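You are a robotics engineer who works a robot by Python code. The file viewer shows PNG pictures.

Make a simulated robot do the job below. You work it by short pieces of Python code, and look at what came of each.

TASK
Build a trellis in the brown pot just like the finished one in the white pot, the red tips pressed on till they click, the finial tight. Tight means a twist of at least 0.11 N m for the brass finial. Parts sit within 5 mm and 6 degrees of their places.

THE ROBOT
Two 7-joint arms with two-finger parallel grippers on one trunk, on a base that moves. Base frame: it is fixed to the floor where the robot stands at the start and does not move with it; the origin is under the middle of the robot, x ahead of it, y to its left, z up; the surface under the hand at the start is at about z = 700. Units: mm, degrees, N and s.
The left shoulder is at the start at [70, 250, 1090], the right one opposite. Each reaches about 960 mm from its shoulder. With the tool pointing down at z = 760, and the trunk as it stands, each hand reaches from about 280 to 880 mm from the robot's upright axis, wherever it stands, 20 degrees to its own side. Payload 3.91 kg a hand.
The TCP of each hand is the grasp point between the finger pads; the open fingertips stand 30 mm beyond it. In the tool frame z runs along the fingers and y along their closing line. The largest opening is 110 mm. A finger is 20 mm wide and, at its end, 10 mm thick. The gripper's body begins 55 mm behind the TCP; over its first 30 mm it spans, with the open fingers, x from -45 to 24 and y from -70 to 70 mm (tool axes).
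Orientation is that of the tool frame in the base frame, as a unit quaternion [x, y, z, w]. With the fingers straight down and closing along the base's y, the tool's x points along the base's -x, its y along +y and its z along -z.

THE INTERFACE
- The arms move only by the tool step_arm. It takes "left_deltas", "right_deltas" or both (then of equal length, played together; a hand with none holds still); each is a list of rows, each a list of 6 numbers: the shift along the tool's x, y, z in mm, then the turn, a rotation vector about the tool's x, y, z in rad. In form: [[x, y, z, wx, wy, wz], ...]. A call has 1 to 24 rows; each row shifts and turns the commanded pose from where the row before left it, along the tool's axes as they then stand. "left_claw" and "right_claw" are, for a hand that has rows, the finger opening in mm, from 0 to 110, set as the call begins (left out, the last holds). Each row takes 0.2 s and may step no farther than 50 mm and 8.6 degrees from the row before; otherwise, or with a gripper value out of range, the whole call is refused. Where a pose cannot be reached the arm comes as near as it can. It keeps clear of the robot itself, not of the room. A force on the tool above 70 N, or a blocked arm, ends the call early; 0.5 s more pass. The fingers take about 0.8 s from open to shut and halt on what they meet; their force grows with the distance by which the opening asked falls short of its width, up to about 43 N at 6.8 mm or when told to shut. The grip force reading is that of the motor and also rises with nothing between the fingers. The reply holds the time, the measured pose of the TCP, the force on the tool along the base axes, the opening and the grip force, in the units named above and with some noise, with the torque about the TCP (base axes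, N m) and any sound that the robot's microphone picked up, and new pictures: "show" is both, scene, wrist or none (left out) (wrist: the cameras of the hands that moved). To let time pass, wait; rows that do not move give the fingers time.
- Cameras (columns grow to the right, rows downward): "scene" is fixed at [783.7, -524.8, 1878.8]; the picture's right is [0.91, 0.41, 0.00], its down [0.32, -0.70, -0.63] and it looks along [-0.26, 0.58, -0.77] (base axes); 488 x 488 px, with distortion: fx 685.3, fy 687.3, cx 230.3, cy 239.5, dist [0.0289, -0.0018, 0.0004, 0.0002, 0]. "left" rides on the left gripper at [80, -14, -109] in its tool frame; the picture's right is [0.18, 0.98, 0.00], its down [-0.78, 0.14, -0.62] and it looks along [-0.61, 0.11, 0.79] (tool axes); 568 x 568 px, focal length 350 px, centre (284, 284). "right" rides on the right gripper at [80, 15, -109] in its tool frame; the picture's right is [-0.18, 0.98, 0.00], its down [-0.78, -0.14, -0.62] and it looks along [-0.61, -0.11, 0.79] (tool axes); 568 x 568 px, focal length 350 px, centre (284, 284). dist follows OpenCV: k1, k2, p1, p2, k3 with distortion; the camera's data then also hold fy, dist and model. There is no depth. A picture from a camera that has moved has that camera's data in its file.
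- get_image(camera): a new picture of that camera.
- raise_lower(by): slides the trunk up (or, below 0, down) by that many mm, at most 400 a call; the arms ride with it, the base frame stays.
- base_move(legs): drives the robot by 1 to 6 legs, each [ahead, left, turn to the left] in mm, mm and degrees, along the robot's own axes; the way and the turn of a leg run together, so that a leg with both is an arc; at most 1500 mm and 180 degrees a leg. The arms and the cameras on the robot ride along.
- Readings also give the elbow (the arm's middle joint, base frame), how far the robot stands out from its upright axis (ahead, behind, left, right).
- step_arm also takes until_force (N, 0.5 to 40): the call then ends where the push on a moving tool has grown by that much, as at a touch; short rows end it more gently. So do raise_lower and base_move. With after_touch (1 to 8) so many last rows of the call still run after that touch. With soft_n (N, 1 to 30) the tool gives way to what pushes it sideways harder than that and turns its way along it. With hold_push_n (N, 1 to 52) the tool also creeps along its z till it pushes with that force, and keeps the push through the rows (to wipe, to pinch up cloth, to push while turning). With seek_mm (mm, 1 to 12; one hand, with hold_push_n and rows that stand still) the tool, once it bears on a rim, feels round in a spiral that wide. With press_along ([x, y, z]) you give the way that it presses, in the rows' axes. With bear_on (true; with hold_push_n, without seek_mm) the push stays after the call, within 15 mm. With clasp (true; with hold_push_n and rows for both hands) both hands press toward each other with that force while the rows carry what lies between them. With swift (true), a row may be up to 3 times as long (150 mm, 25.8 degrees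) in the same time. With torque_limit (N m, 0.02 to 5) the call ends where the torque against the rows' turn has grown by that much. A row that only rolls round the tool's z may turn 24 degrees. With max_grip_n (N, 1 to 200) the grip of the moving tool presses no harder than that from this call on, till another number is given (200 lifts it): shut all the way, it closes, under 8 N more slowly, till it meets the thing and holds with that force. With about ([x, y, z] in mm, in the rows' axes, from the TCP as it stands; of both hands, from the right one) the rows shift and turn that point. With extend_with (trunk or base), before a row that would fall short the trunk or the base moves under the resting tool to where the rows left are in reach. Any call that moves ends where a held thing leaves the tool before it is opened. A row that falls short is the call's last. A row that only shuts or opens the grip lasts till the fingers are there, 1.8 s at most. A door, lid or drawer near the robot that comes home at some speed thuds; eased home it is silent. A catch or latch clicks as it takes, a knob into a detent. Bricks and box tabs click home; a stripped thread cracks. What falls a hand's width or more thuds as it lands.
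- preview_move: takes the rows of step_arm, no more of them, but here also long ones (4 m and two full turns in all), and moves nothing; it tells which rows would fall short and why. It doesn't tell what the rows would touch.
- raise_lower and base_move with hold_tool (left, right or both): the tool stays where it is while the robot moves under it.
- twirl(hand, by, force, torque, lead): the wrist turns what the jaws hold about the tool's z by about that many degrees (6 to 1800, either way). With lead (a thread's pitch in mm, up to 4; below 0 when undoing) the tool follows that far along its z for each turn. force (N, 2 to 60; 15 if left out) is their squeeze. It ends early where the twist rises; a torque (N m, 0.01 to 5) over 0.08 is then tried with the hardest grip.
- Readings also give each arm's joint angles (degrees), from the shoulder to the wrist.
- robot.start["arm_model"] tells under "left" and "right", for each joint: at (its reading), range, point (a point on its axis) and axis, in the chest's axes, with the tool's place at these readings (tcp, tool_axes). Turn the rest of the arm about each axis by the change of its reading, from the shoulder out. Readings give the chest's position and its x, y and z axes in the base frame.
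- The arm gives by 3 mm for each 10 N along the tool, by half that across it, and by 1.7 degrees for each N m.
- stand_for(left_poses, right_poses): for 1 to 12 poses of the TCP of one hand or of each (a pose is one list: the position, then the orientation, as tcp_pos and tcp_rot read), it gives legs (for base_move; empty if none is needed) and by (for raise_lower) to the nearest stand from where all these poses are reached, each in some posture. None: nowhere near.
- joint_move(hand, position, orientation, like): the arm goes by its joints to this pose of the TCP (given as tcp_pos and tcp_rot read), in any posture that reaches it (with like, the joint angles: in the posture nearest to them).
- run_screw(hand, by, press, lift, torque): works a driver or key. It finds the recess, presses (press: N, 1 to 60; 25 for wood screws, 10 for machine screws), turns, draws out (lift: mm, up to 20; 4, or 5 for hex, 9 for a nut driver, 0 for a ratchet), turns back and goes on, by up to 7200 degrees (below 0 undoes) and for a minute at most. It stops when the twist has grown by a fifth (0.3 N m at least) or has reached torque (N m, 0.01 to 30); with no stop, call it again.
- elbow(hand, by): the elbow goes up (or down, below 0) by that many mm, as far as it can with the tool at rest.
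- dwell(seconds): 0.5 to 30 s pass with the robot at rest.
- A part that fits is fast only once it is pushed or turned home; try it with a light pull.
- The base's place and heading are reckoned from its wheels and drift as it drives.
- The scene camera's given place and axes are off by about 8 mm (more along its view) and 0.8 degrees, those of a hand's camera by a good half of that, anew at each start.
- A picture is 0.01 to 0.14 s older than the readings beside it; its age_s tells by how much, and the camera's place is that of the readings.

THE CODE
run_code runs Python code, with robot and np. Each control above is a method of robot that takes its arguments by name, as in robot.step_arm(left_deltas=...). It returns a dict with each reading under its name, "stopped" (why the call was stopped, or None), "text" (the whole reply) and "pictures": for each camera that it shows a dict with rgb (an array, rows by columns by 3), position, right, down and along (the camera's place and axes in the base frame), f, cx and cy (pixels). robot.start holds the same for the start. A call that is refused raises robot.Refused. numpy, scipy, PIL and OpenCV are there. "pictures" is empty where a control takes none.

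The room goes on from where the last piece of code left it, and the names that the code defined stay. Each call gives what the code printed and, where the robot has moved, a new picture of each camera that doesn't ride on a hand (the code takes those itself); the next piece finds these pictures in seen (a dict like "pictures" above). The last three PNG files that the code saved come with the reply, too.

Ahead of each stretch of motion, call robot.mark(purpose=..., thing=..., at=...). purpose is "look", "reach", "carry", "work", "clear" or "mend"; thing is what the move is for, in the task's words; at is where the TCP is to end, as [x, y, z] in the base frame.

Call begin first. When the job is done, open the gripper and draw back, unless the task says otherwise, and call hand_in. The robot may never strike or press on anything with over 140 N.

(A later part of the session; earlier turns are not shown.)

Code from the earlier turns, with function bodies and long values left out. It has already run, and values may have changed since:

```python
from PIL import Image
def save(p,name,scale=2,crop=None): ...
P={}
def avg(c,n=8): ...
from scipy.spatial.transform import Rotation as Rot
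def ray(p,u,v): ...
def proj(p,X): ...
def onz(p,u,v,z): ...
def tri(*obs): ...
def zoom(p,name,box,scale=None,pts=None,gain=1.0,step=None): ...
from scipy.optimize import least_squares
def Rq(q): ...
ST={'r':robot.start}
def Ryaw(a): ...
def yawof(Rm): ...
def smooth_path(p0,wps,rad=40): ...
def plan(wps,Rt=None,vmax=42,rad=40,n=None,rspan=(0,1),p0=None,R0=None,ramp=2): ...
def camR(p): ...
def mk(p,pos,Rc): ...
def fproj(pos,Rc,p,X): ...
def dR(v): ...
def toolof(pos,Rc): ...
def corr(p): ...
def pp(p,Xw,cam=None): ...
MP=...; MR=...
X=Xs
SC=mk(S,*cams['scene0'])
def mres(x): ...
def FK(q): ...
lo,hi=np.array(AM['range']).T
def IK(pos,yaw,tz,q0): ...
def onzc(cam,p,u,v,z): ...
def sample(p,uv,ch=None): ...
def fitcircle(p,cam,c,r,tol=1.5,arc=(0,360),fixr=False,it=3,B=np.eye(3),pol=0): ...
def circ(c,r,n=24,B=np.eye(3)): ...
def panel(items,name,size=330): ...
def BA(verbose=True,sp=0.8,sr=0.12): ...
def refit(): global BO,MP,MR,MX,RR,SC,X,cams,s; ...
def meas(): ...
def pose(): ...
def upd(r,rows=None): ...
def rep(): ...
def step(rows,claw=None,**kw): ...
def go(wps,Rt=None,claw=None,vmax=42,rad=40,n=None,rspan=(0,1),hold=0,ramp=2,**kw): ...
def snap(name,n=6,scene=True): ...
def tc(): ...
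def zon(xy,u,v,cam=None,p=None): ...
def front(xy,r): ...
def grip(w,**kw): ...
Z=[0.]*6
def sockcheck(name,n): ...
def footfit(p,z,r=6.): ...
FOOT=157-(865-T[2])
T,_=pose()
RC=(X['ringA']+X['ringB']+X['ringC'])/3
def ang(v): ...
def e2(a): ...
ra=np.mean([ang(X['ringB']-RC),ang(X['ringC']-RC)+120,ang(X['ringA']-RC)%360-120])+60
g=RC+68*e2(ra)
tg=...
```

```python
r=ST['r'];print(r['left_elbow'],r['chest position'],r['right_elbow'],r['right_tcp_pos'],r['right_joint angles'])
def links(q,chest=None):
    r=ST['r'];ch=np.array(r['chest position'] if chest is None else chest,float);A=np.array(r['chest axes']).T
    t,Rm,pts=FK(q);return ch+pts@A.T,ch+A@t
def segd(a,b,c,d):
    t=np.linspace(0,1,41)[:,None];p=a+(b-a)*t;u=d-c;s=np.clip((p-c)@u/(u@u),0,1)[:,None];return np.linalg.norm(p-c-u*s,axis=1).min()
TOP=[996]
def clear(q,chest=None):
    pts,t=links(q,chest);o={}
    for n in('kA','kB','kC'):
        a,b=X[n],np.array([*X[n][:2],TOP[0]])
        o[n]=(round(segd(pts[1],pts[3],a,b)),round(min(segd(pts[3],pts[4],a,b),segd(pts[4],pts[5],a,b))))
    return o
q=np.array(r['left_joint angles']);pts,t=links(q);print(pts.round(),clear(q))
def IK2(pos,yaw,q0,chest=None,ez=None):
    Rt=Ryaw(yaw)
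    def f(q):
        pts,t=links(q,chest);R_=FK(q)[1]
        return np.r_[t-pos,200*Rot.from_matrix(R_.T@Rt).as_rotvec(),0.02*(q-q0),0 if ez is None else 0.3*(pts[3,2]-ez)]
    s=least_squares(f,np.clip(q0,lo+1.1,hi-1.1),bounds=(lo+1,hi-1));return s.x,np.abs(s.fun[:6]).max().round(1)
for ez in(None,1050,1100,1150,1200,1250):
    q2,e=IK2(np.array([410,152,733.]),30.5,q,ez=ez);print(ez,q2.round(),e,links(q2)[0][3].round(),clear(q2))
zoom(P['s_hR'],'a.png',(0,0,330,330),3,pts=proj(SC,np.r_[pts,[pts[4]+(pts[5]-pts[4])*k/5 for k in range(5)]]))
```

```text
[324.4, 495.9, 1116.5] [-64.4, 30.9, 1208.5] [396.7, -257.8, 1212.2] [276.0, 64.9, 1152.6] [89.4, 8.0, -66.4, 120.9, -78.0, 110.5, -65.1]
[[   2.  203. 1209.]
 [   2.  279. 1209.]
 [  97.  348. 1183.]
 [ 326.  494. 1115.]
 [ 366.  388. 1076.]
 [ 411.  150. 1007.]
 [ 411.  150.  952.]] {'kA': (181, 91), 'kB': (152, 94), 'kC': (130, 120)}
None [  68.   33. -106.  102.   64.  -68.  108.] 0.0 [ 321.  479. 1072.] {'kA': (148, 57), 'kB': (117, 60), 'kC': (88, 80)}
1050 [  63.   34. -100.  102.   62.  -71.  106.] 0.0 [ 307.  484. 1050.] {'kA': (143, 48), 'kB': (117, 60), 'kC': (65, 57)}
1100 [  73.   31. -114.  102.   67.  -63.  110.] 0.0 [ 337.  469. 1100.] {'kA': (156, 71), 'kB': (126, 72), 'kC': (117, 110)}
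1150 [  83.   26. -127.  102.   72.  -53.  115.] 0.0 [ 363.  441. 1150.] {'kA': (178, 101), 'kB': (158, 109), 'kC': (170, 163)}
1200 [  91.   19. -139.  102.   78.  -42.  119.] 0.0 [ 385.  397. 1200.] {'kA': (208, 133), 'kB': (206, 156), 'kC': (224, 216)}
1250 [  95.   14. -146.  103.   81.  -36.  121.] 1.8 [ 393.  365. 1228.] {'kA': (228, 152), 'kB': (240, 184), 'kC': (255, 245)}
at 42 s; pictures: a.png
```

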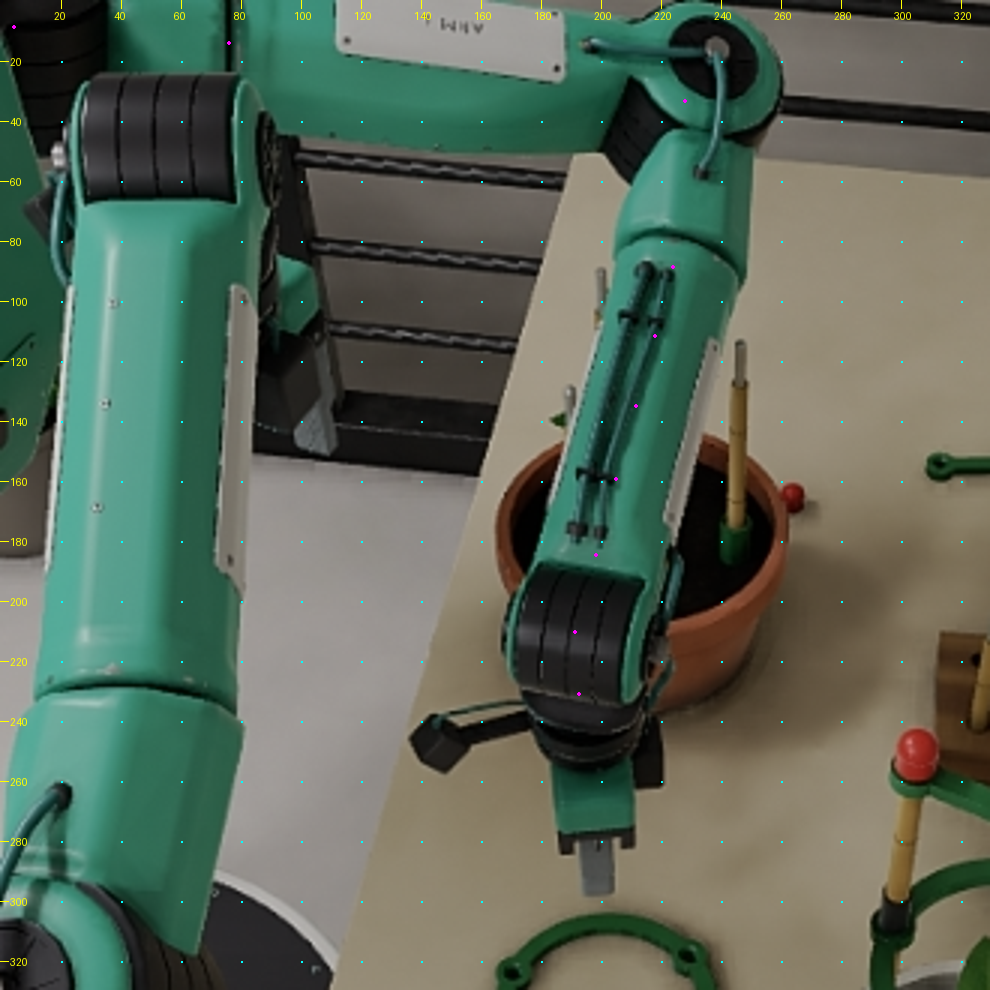

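```python
pv=robot.preview_move(left_deltas=[[0,0,40,0,0,0]]*2);print(pv)
CH=np.array(ST['r']['chest position'])
def IK3(pos,yaw,q0,chest,j3):
    Rt=Ryaw(yaw)
    def f(q):
        pts,t=links(q,chest);R_=FK(q)[1]
        return np.r_[t-pos,200*Rot.from_matrix(R_.T@Rt).as_rotvec(),0.005*(q-q0),0.3*(q[2]-j3)]
    s=least_squares(f,np.clip(q0,lo+1.1,hi-1.1),bounds=(lo+1,hi-1));return s.x,np.abs(s.fun[:6]).max().round(1)
jobs=[('ring',(410,152,731),30,996),('S1',(598,395,825),17,996),('S2',(646,410,825),17,1090),('S3',(693,425,825),17,1090),('spider',(520,690,731),0,1090),('tip2',(381,579,735),17,1090),('tip1',(544,-61,735),17,1115),('fin',(660,303,735),17,1115),('A',(312,344,1090),17,900),('C',(280,457,1150),17,900)]
for tz in(0,50,110):
  for j3 in(-100,-135):
    print('trunk +',tz,'j3',j3)
    for n,pos,yw,top in jobs:
        TOP[0]=top;ch=CH+[0,0,tz];q2,e=IK3(np.array(pos,float),yw,q,ch,j3)
        print('   ',n,q2.round(),e,links(q2,ch)[0][3].round(),min(min(v) for v in clear(q2,ch).values()))
TOP[0]=996
```

```text
{'stopped': None, 'text': 'every row is in reach', 'every row is in reach': '', 'pictures': {}}
trunk + 0 j3 -100
    ring [  63.   34. -100.  102.   61.  -71.  105.] 0.0 [ 306.  484. 1048.] 47
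    S1 [  78.   46. -100.   74.   87.  -70.   47.] 0.0 [ 288.  551. 1144.] 112
    S2 [  78.   40. -100.   60.   91.  -70.   38.] 0.0 [ 315.  519. 1140.] 67
    S3 [  78.   32. -100.   42.   95.  -72.   28.] 0.0 [ 345.  471. 1132.] 49
    spider [  66.   57. -100.   47.  102.  -59.  -12.] 0.0 [ 214.  604. 1110.] 142
    tip2 [  61.   76. -100.   93.   80.  -53.   37.] 0.0 [ 101.  663. 1152.] 150
    tip1 [  68.   -3. -100.   56.   76.  -71.   80.] 0.0 [ 369.  239. 1053.] 98
    fin [  71.   25. -100.   49.   88.  -65.   43.] 0.0 [ 351.  430. 1083.] 9
    A [ 112.   75. -100.  136.  102.  -94.   78.] 0.0 [ 119.  659. 1253.] 373
    C [ 125.   91. -100.  131.  107. -109.   60.] 0.0 [  13.  679. 1212.] 414
trunk + 0 j3 -135
    ring [  88.   22. -135.  102.   76.  -46.  117.] 0.0 [ 378.  414. 1181.] 121
    S1 [  97.   38. -135.   74.  110.  -53.   44.] 0.0 [ 324.  516. 1233.] 149
    S2 [  94.   33. -135.   60.  118.  -56.   34.] 0.0 [ 345.  485. 1217.] 97
    S3 [  89.   27. -135.   42.  127.  -61.   23.] 0.0 [ 366.  444. 1187.] 80
    spider [  80.   53. -135.   47.  128.  -50.  -17.] 0.0 [ 250.  588. 1152.] 129
    tip2 [  89.   72. -135.   93.   87.  -44.   39.] 0.0 [ 137.  656. 1192.] 151
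    tip1 [  84.  -11. -135.   56.  113.  -51.   78.] 0.0 [ 388.  187. 1152.] 145
    fin [  83.   19. -135.   49.  120.  -51.   39.] 0.0 [ 380.  396. 1149.] 42
    A [ 143.   70. -135.  136.  106.  -83.   76.] 0.0 [ 106.  649. 1323.] 380
    C [ 161.   92. -135.  131.  107. -111.   60.] 0.0 [  16.  679. 1205.] 410
trunk + 50 j3 -100
    ring [  58.   32. -100.   96.   58.  -68.  103.] 0.0 [ 297.  472. 1069.] 41
    S1 [  73.   43. -100.   70.   86.  -66.   45.] 0.0 [ 293.  538. 1168.] 119
    S2 [  74.   37. -100.   55.   91.  -67.   36.] 0.0 [ 320.  503. 1163.] 71
    S3 [  73.   28. -100.   34.   97.  -68.   24.] 0.0 [ 350.  446. 1152.] 47
    spider [  61.   51. -100.   37.  107.  -56.  -18.] 0.0 [ 233.  578. 1125.] 124
    tip2 [  56.   72. -100.   87.   80.  -48.   37.] 0.0 [ 120.  653. 1177.] 149
    tip1 [  63.   -6. -100.   47.   74.  -67.   76.] 0.0 [ 353.  218. 1075.] 117
    fin [  66.   20. -100.   39.   90.  -62.   38.] 0.0 [ 350.  400. 1103.] 35
    A [ 103.   75. -100.  137.   94.  -89.   79.] 0.0 [ 120.  661. 1283.] 380
    C [ 117.   94. -100.  134.  101. -103.   58.] 0.0 [  -3.  679. 1253.] 429
trunk + 50 j3 -135
    ring [  82.   20. -135.   96.   73.  -44.  116.] 0.0 [ 376.  404. 1191.] 125
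    S1 [  91.   36. -135.   70.  110.  -50.   43.] 0.0 [ 334.  503. 1251.] 156
    S2 [  88.   31. -135.   55.  119.  -53.   32.] 0.0 [ 353.  471. 1232.] 103
    S3 [  82.   23. -135.   34.  129.  -59.   19.] 0.0 [ 370.  424. 1195.] 85
    spider [  72.   47. -135.   37.  137.  -48.  -24.] 0.0 [ 266.  563. 1158.] 117
    tip2 [  82.   67. -135.   87.   89.  -37.   38.] 0.0 [ 167.  642. 1220.] 150
    tip1 [  76.  -13. -135.   47.  111.  -51.   75.] 0.0 [ 375.  176. 1154.] 159
    fin [  76.   16. -135.   39.  124.  -50.   34.] 0.0 [ 377.  372. 1153.] 56
    A [ 134.   71. -135.  137.   98.  -79.   78.] 0.0 [ 118.  651. 1352.] 380
    C [ 153.   96. -135.  134.   99. -107.   59.] 0.0 [   4.  678. 1231.] 421
trunk + 110 j3 -100
    ring [  53.   29. -100.   88.   55.  -63.  100.] 0.0 [ 286.  453. 1097.] 41
    S1 [  68.   39. -100.   62.   85.  -61.   43.] 0.0 [ 299.  517. 1196.] 127
    S2 [  69.   32. -100.   46.   92.  -62.   32.] 0.0 [ 326.  475. 1188.] 69
    S3 [  67.   17. -100.   13.  102.  -65.   12.] 0.0 [ 359.  378. 1167.] 66
    spider [  53.   35. -100.    6.  120.  -57.  -35.] 0.6 [ 271.  492. 1113.] 43
    tip2 [  51.   66. -100.   78.   81.  -42.   35.] 0.0 [ 141.  635. 1201.] 147
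    tip1 [  57.  -12. -100.   32.   74.  -62.   68.] 0.0 [ 325.  177. 1105.] 157
    fin [  61.   10. -100.   16.   96.  -58.   25.] 0.0 [ 347.  326. 1120.] 31
    A [  92.   75. -100.  137.   85.  -84.   79.] 0.0 [ 124.  660. 1320.] 380
    C [ 105.   96. -100.  135.   93.  -94.   57.] 0.0 [ -15.  679. 1311.] 439
trunk + 110 j3 -135
    ring [  75.   18. -135.   88.   71.  -41.  114.] 0.0 [ 369.  389. 1203.] 129
    S1 [  84.   33. -135.   62.  112.  -46.   40.] 0.0 [ 343.  483. 1269.] 162
    S2 [  80.   27. -135.   46.  123.  -50.   27.] 0.0 [ 358.  446. 1245.] 108
    S3 [  71.   16. -135.   13.  137.  -62.   10.] 0.0 [ 365.  372. 1178.] 82
    spider [  55.   34. -135.    6.  155.  -56.  -37.] 0.6 [ 271.  492. 1113.] 43
    tip2 [  73.   60. -135.   78.   95.  -30.   35.] 0.0 [ 199.  619. 1245.] 148
    tip1 [  66.  -16. -135.   32.  111.  -51.   67.] 0.0 [ 343.  152. 1152.] 185
    fin [  65.    7. -135.   16.  132.  -53.   22.] 0.0 [ 356.  316. 1136.] 49
    A [ 123.   70. -135.  137.   88.  -73.   80.] 0.0 [ 134.  650. 1389.] 380
    C [ 143.   98. -135.  135.   91. -100.   57.] 0.0 [ -11.  677. 1278.] 434
at 42 s; pictures: scene
```

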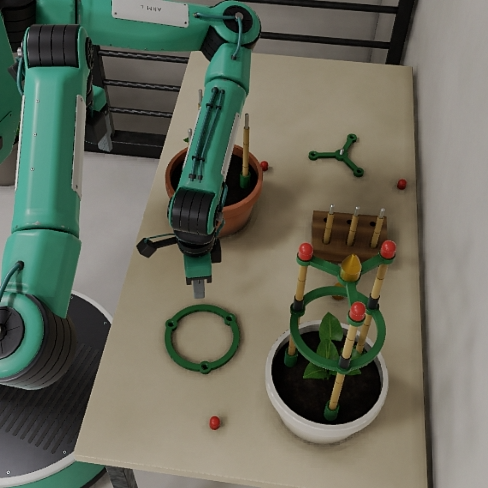

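```python
robot.mark(purpose='reach',thing='ring',at=[*g[:2],731])
r=upd(robot.elbow(hand='left',by=100),[Z]);rep()
q=np.array(r['left_joint angles']);print(r['left_elbow'],clear(q))
q2,e=IK2(np.array([410,152,733.]),30.5,q);print(q2.round(),links(q2)[0][3].round(),clear(q2))
p=snap('hR2');cam=p['cam'];it=[]
for n in('ringA','ringC'):
    c,r_,e=fitcircle(p,cam,X[n],7.2,tol=2);c2,r2,e2_=fitcircle(p,cam,c,12.5,tol=1.5)
    print(n,(c-X[n]).round(2),round(r_,2),round(e,2),(c2-X[n]).round(2),round(r2,2),round(e2_,2));it.append((p,pp(p,[c],cam)[0],33,pp(p,np.r_[circ(c,r_),circ(c2,r2)],cam)))
for r0 in(62,74):
    c,r_,e=fitcircle(p,cam,RC,r0,tol=3);print(c.round(2),r_,e)
panel(it,'a.png',500)
```

```text
t 43.0 est [410.8 152.9 813.9] read [412.1, 153.0, 814.2] yaw 30.41 z [-0.0032  0.002 ] F [-0.3, -0.5, 0.6] Tq [0.01, 0.01, 0.01] w 39.8 gf 0.0 stop None
   joints [92.0, 28.5, -125.5, 110.1, 78.7, -57.3, 114.7] trunk -117.0 base [-72.0, 27.1, -0.1]
[357.0, 458.2, 1210.0] {'kA': (229, 142), 'kB': (219, 161), 'kC': (218, 206)}
[  83.   26. -128.  102.   73.  -52.  115.] [ 365.  437. 1156.] {'kA': (182, 104), 'kB': (163, 114), 'kC': (176, 168)}
ringA [0.18 0.35 0.  ] 5.9 0.26 [-0.18  1.76  0.  ] 11.98 0.13
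ringC [0.34 0.11 0.  ] 6.37 0.2 [0.19 1.15 0.  ] 11.93 0.05
[445.12  94.74 707.85] 62.11724952361651 0.07753096171975005
[445.22  94.96 707.85] 74.12131936271271 0.08608132759735189
at 43 s; pictures: scene, t.png, a.png
```

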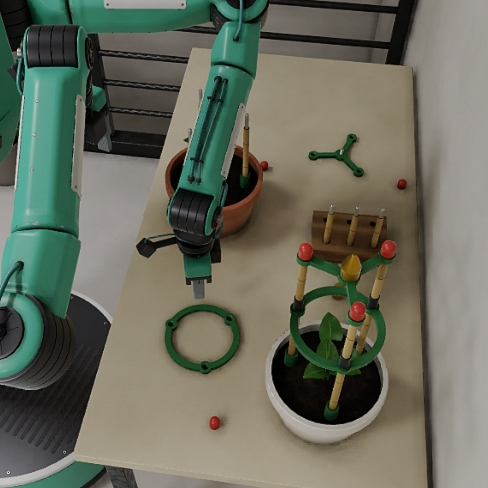

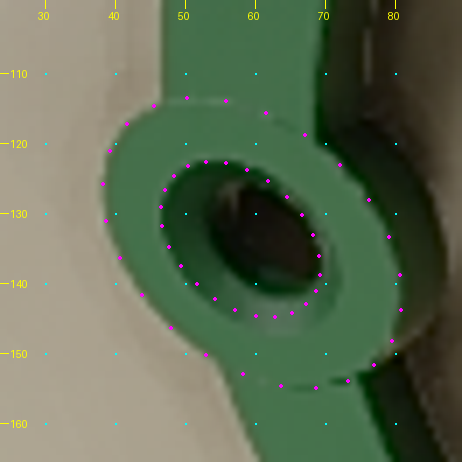

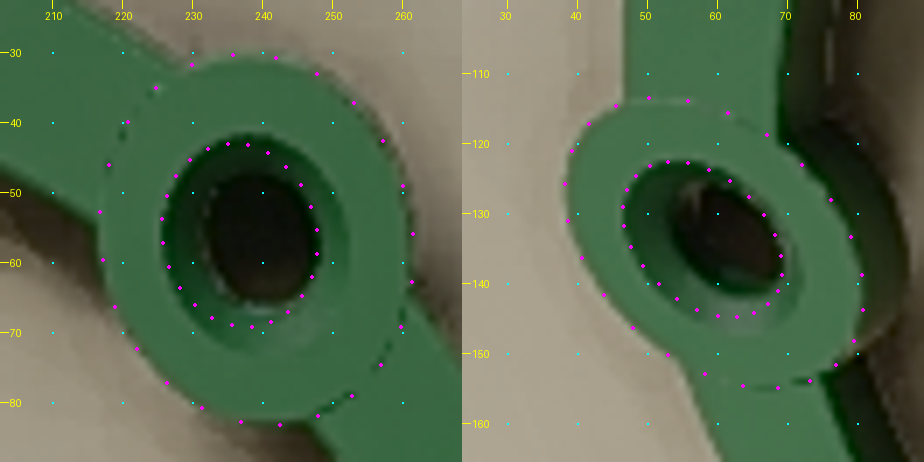

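```python
RC=np.array([445.15,94.85,707.9]);ra=120.4;g=RC+68*e2(ra)
r=go([[*g[:2],731.3]],ra-90,vmax=26)
q=np.array(r['left_joint angles']);print(r['left_elbow'],clear(q))
p=snap('gR');cam=p['cam']
def ringfit(p,cam,c0,a0,z=None,B=np.eye(3)):
    it=[];out={}
    hA=c0+68*(B@e2(a0));c,r_,e=fitcircle(p,cam,hA,12,tol=1.5,B=B);print('boss',(c-hA).round(2),round(r_,2),round(e,2));return c,r_
c,r_=ringfit(p,cam,RC,ra+60)
pts=pp(p,np.r_[circ(RC,62,72),circ(RC,74,72),circ(c,r_)],cam)
zoom(p,'a.png',(0,0,400,340),3,pts=pts,gain=1.3)
```

```text
t 44.6 est [410.9 153.5 731.4] read [411.6, 152.8, 732.2] yaw 30.34 z [0.0005 0.0024] F [-0.2, -0.1, -0.4] Tq [-0.03, 0.0, 0.02] w 39.8 gf 0.0 stop None
   joints [82.2, 26.7, -125.3, 102.9, 71.3, -54.9, 114.8] trunk -117.0 base [-71.9, 27.1, -0.1]
[358.2, 446.2, 1142.8] {'kA': (174, 96), 'kB': (152, 104), 'kC': (162, 156)}
boss [ 0.8  -0.15  0.  ] 12.3 0.23
at 45 s; pictures: scene, a.png
```

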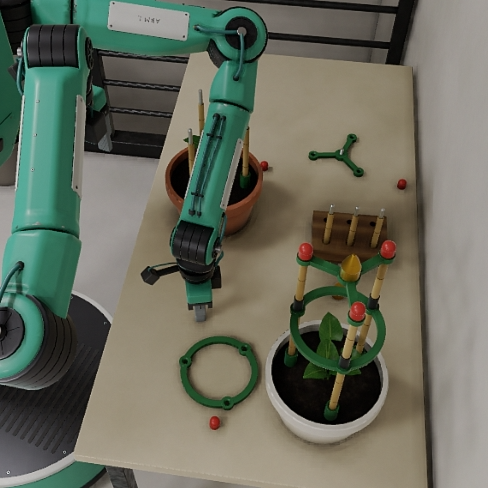

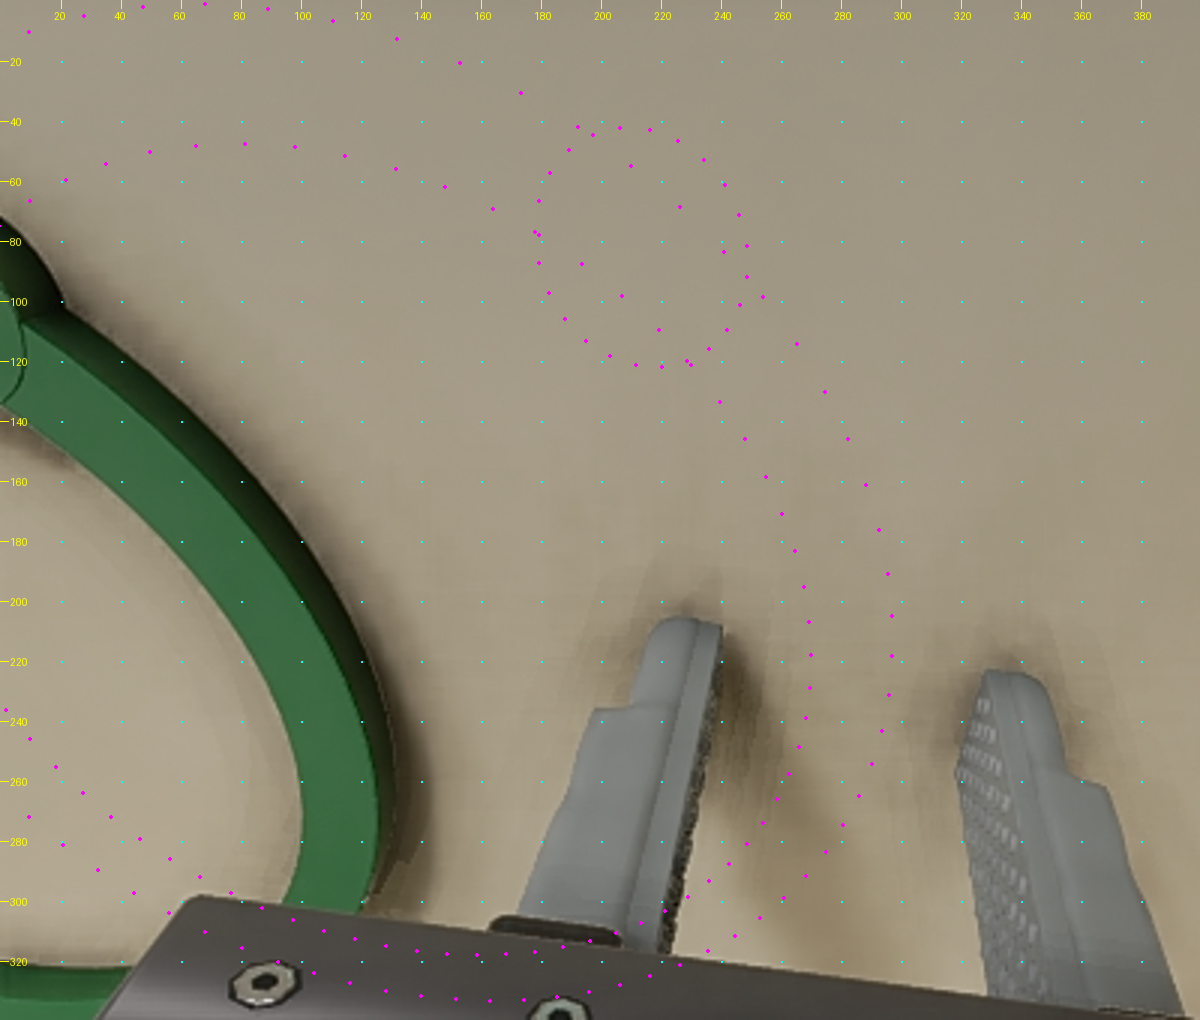

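```python
print(ST['r']['text'])
p=snap('gR2')
ps_=P['s_gR2']
zoom(ps_,'a.png',(165,320,290,440),8,gain=1.3)
d=np.abs(ps_['rgb'].astype(float)-P['s_hR2']['rgb'].astype(float)).sum(2)
Image.fromarray(np.clip(d*3,0,255).astype(np.uint8)).resize((976,976)).save('b.png')
save(p,'c.png',2)
```

```text
t: 44.6
left_tcp_pos: [411.6, 152.8, 732.2]
left_tcp_rot: [-0.261, 0.965, 0.002, 0.001]
left_contact_force: [-0.2, -0.1, -0.4]
left_wrist_torque: [-0.03, 0.0, 0.02]
left_grip_width: 39.8
left_grasp_force: 0.0
left_joint angles: [82.2, 26.7, -125.3, 102.9, 71.3, -54.9, 114.8]
left_elbow: [358.2, 446.2, 1142.8]
right_tcp_pos: [276.0, 64.8, 1152.6]
right_tcp_rot: [-0.001, 1.0, -0.001, -0.001]
right_contact_force: [0.6, 0.3, 0.3]
right_wrist_torque: [-0.02, 0.01, -0.02]
right_grip_width: 110.0
right_grasp_force: 0.1
right_joint angles: [89.8, 7.9, -66.0, 120.6, -77.5, 110.7, -65.0]
right_elbow: [397.5, -258.1, 1208.4]
left joints allow a turn about the tool's z of: [290.0, -60.0]
trunk travel left (down, up): [-642.0, 298.0]
robot x, y, heading: [-71.9, 27.1, -0.1]
stands out: [544.0, 290.0, 498.0, 367.0]
chest position: [-66.4, 32.0, 1203.3]
chest axes: [[1.0, -0.0007, -0.004], [0.0007, 1.0, -0.0007], [0.004, 0.0007, 1.0]]
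at 45 s; pictures: a.png, b.png, c.png
```

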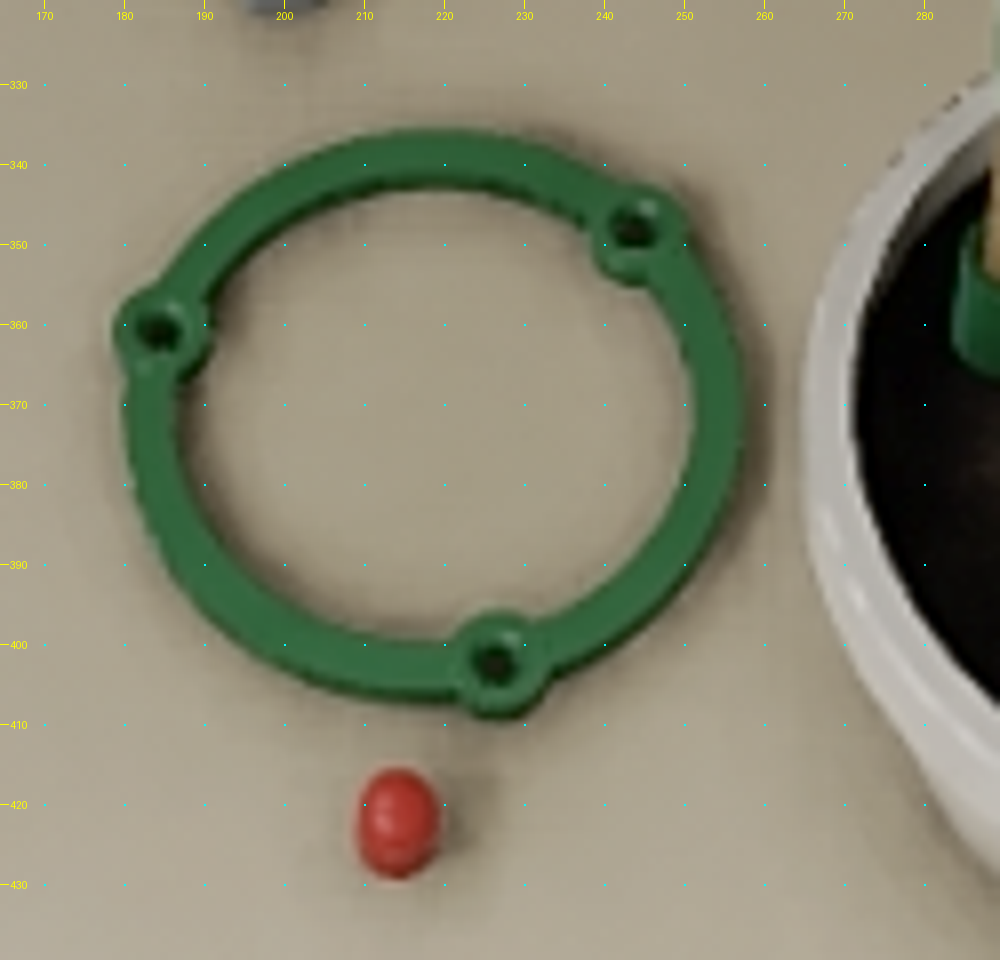

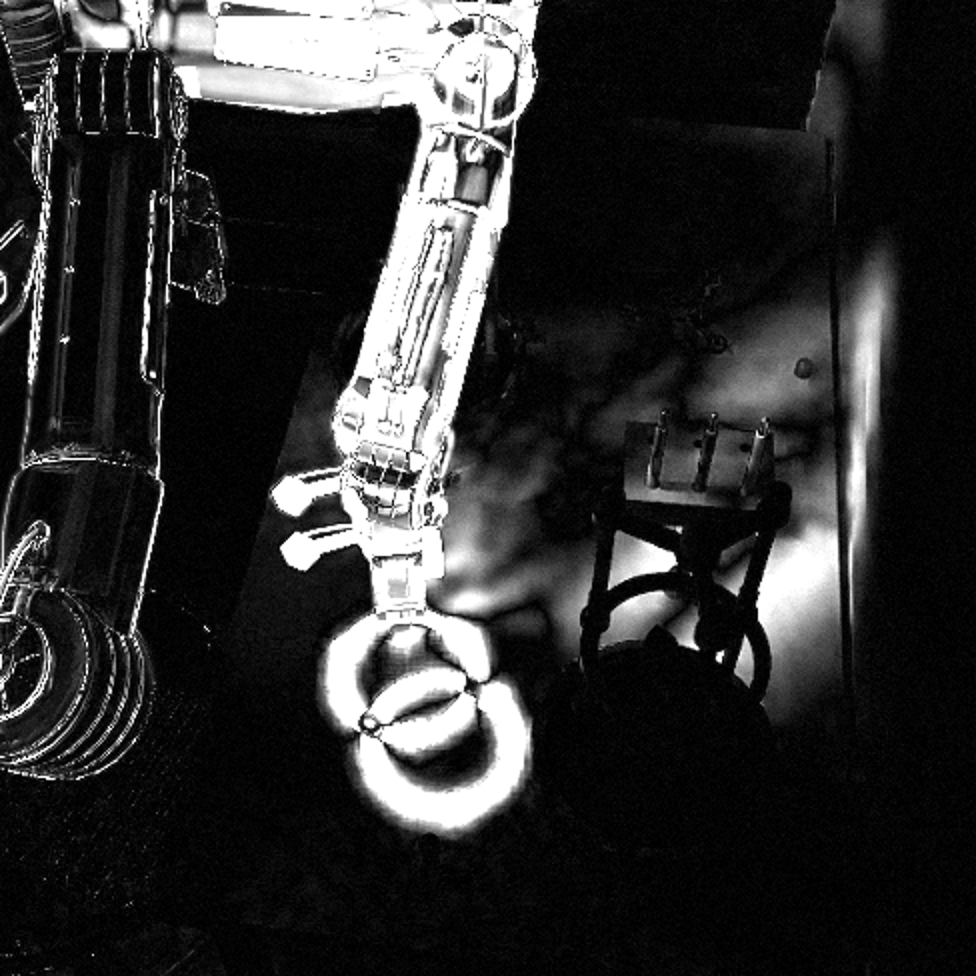

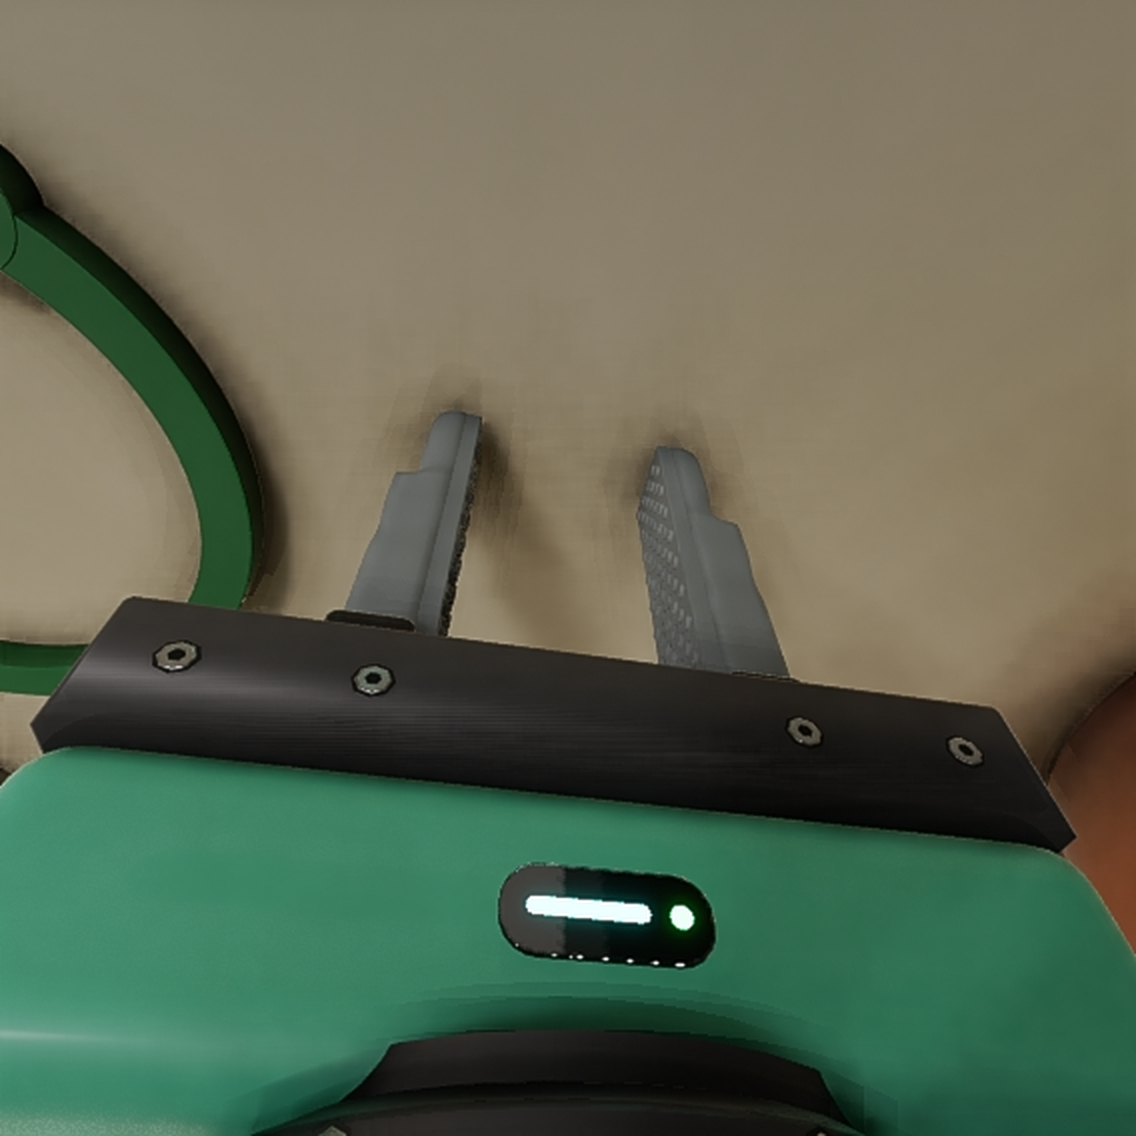

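```python
def tripose(H,angs):
    c=np.mean(H,0);a=np.mean([((ang(h-c)-a0+180)%360-180) for h,a0 in zip(H,angs)]);return c,a
Ho=np.array([onz(SC,*uv,707.9) for uv in[(170.5,323.5),(228.5,317.7),(204.2,366)]]);print(tripose(Ho,[180,60,-60]))
Hn=np.array([onz(SC,*uv,707.9) for uv in[(184.5,361),(243.7,348.2),(226.3,402.2)]]);print(tripose(Hn,[180,60,-60]),np.linalg.norm(Hn-np.roll(Hn,1,0),axis=1))
c,a=tripose(Hn,[180,60,-60])
p=P['gR2'];cam=p['cam']
for r0 in(62,74): print(fitcircle(p,cam,c,r0,tol=3,arc=(105,165),fixr=True))
RC=c+(np.array([445.15,94.85,707.9])-tripose(Ho,[180,60,-60])[0])*0.5;ra=120+a;g=RC+68*e2(ra);print(RC,ra,g)
q=np.array(ST['r']['left_joint angles']);q2,e=IK2(np.array([*g[:2],733.]),ra-90,q);print(q2.round(),links(q2)[0][3].round(),clear(q2))
zoom(p,'a.png',(0,40,200,360),3,pts=pp(p,np.r_[circ(RC,62,120),circ(RC,74,120),circ(RC+68*e2(ra+60),12)],cam),gain=1.3)
```

```text
(array([444.92383133,  93.37546785, 707.9       ]), np.float64(0.4136923655112052))
(array([507.37306786,  37.8082409 , 707.9       ]), np.float64(7.367483250312783)) [117.42644548 117.77315555 117.84530919]
(array([507.1330749 ,  40.40789681, 707.9       ]), 62, 0.021804970297187296)
(array([507.11299139,  40.19206885, 707.9       ]), 74, 0.04123357932800701)
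[507.4861522   38.54550697 707.9       ] 127.36748325031279 [466.21525952  92.58913211 707.9       ]
[  80.   18. -120.   89.   79.  -57.  114.] [ 378.  389. 1127.] {'kA': (146, 128), 'kB': (138, 129), 'kC': (171, 178)}
at 45 s; pictures: a.png
```

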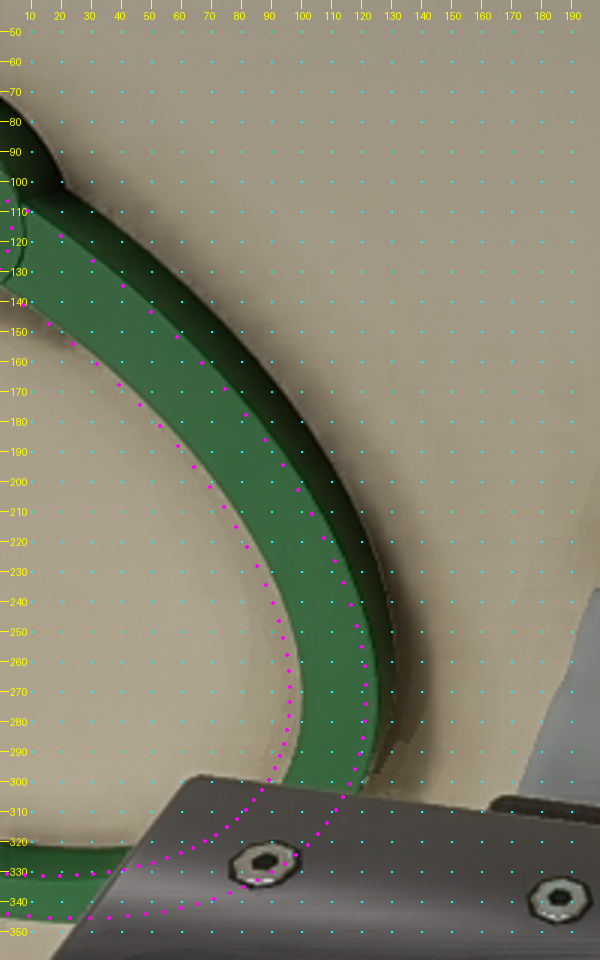

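```python
RC=np.array([507.2,39.8,707.9]);g=RC+68*e2(ra);T,_=pose()
robot.mark(purpose='mend',thing='ring',at=[*g[:2],731])
r=go([T+[0,0,36],[*g[:2],768],[*g[:2],731.2]],ra-90,vmax=26,rad=22,rspan=(0.1,0.8))
q=np.array(r['left_joint angles']);print(r['left_elbow'],clear(q))
p=snap('gR3');cam=p['cam']
c,r_=ringfit(p,cam,RC,ra+60)
for r0 in(62,74): print(fitcircle(p,cam,RC,r0,tol=2,arc=(140,230)))
pts=pp(p,np.r_[circ(RC,62,72),circ(RC,74,72),circ(c,r_)],cam)
zoom(p,'a.png',(0,0,400,340),3,pts=pts,gain=1.3)
```

```text
t 47.2 est [465.9  93.7 731.1] read [467.1, 93.8, 731.2] yaw 37.53 z [ 0.0001 -0.0003] F [0.0, 0.5, 0.8] Tq [0.0, -0.01, 0.01] w 39.8 gf 0.1 stop None
   joints [79.7, 18.1, -120.6, 89.4, 78.3, -56.5, 115.2] trunk -117.0 base [-72.0, 27.1, -0.1]
[377.7, 388.5, 1131.9] {'kA': (150, 131), 'kB': (143, 134), 'kC': (176, 182)}
boss [-1.2   0.28  0.  ] 11.85 0.07
(array([505.94876663,  39.695746  , 707.9       ]), np.float64(62.08622941804367), 0.04587971962622875)
(array([498.18276704,  39.73692649, 707.9       ]), np.float64(67.65448362327568), 0.11244793067708497)
at 47 s; pictures: scene, a.png
```

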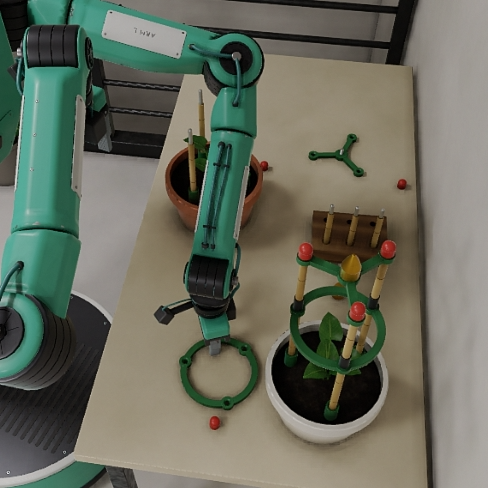

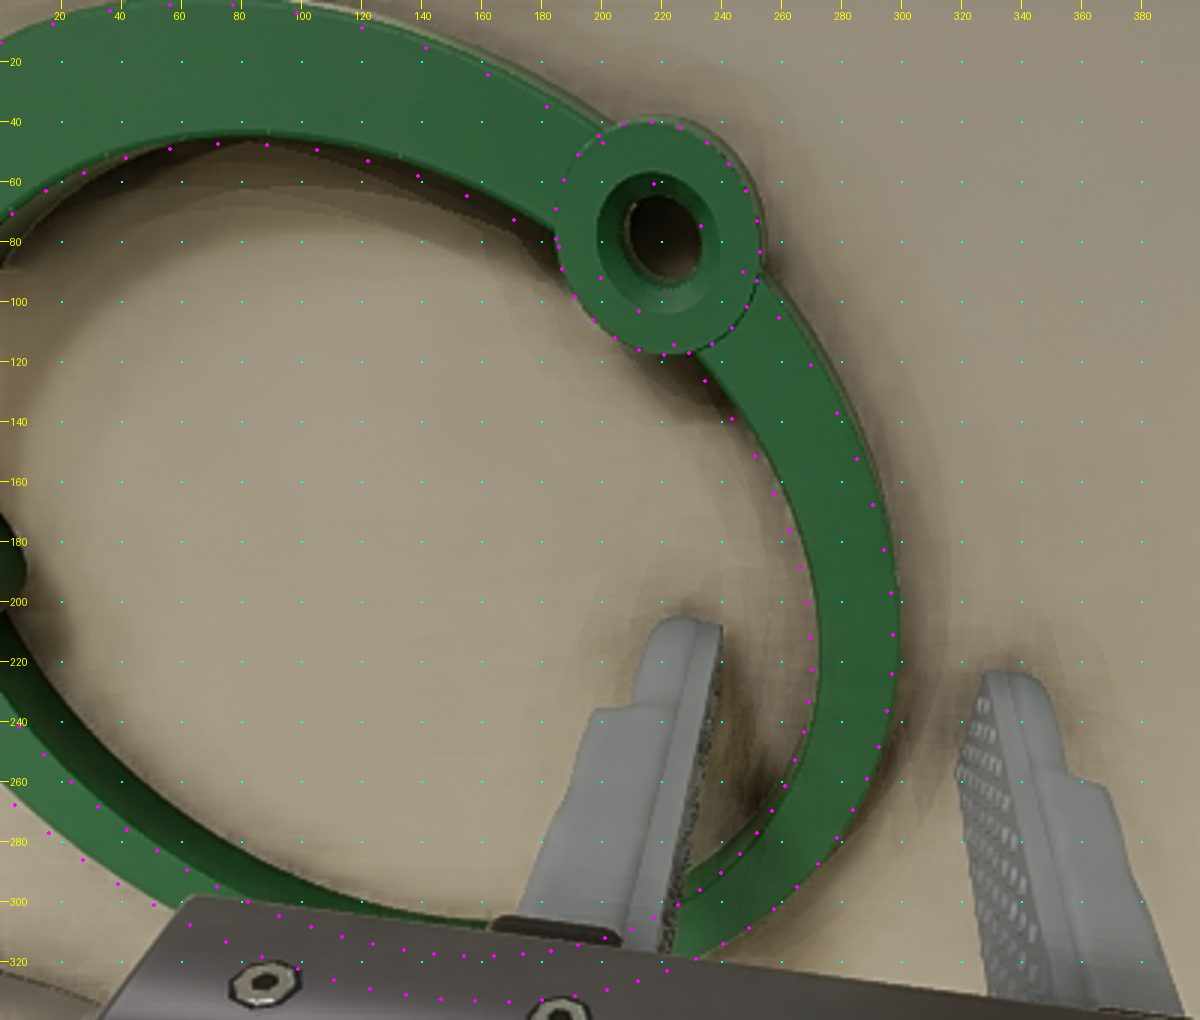

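```python
print('white rim',onz(SC,264.5,372,825))
robot.mark(purpose='reach',thing='ring',at=list(pose()[0]))
grip(0)
p=snap('gR4',scene=False)
KC=(X['kA']+X['kB']+X['kC'])/3;ka=tripose([X['kA'],X['kB'],X['kC']],[-120,0,120])[1];print(KC,ka)
T,_=pose();tg=KC+68*e2(ka+60);tg[2]=1052
wps=[T+[-6,12,110],(435,290,1062),(*tg[:2],1075),tg]
rows,ps=plan(wps,ka-30,rad=[60,70,30],rspan=(0.08,0.8));pv=robot.preview_move(left_deltas=rows)['text'];print(pv,len(rows))
if 'every row' in pv and 8<ST['r']['left_grip_width']<14:
    robot.mark(purpose='carry',thing='ring',at=[*tg[:2],990])
    r=go(wps,ka-30,rad=[60,70,30],rspan=(0.08,0.8))
    p=snap('pR')
    save(p,'a.png',2)
    zoom(P['s_pR'],'b.png',(165,50,275,170),9,gain=1.4)
```

```text
white rim [609.14715093  10.32654857 825.        ]
t 48.0 est [466.   93.8 731.1] read [467.3, 94.1, 731.3] yaw 37.59 z [-0.0003 -0.0007] F [0.4, 0.2, -0.2] Tq [0.04, 0.04, -0.01] w 12.6 gf 42.6 stop None
   joints [79.7, 18.2, -120.5, 89.4, 78.4, -56.5, 115.1] trunk -117.0 base [-71.9, 27.1, -0.1]
[328.83542061 409.85683057 828.28013777] 15.74167391746542
every row is in reach 17
t 52.4 est [ 345.7  475.5 1052.1] read [347.3, 474.9, 1053.2] yaw -14.37 z [ 0.001  -0.0006] F [0.6, 0.3, -0.1] Tq [0.04, 0.01, 0.0] w 12.6 gf 43.0 stop None
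   joints [118.3, 87.4, -112.3, 124.5, 94.1, -94.0, 22.6] trunk -117.0 base [-72.0, 27.1, -0.1]
at 52 s; pictures: scene, a.png, b.png
```

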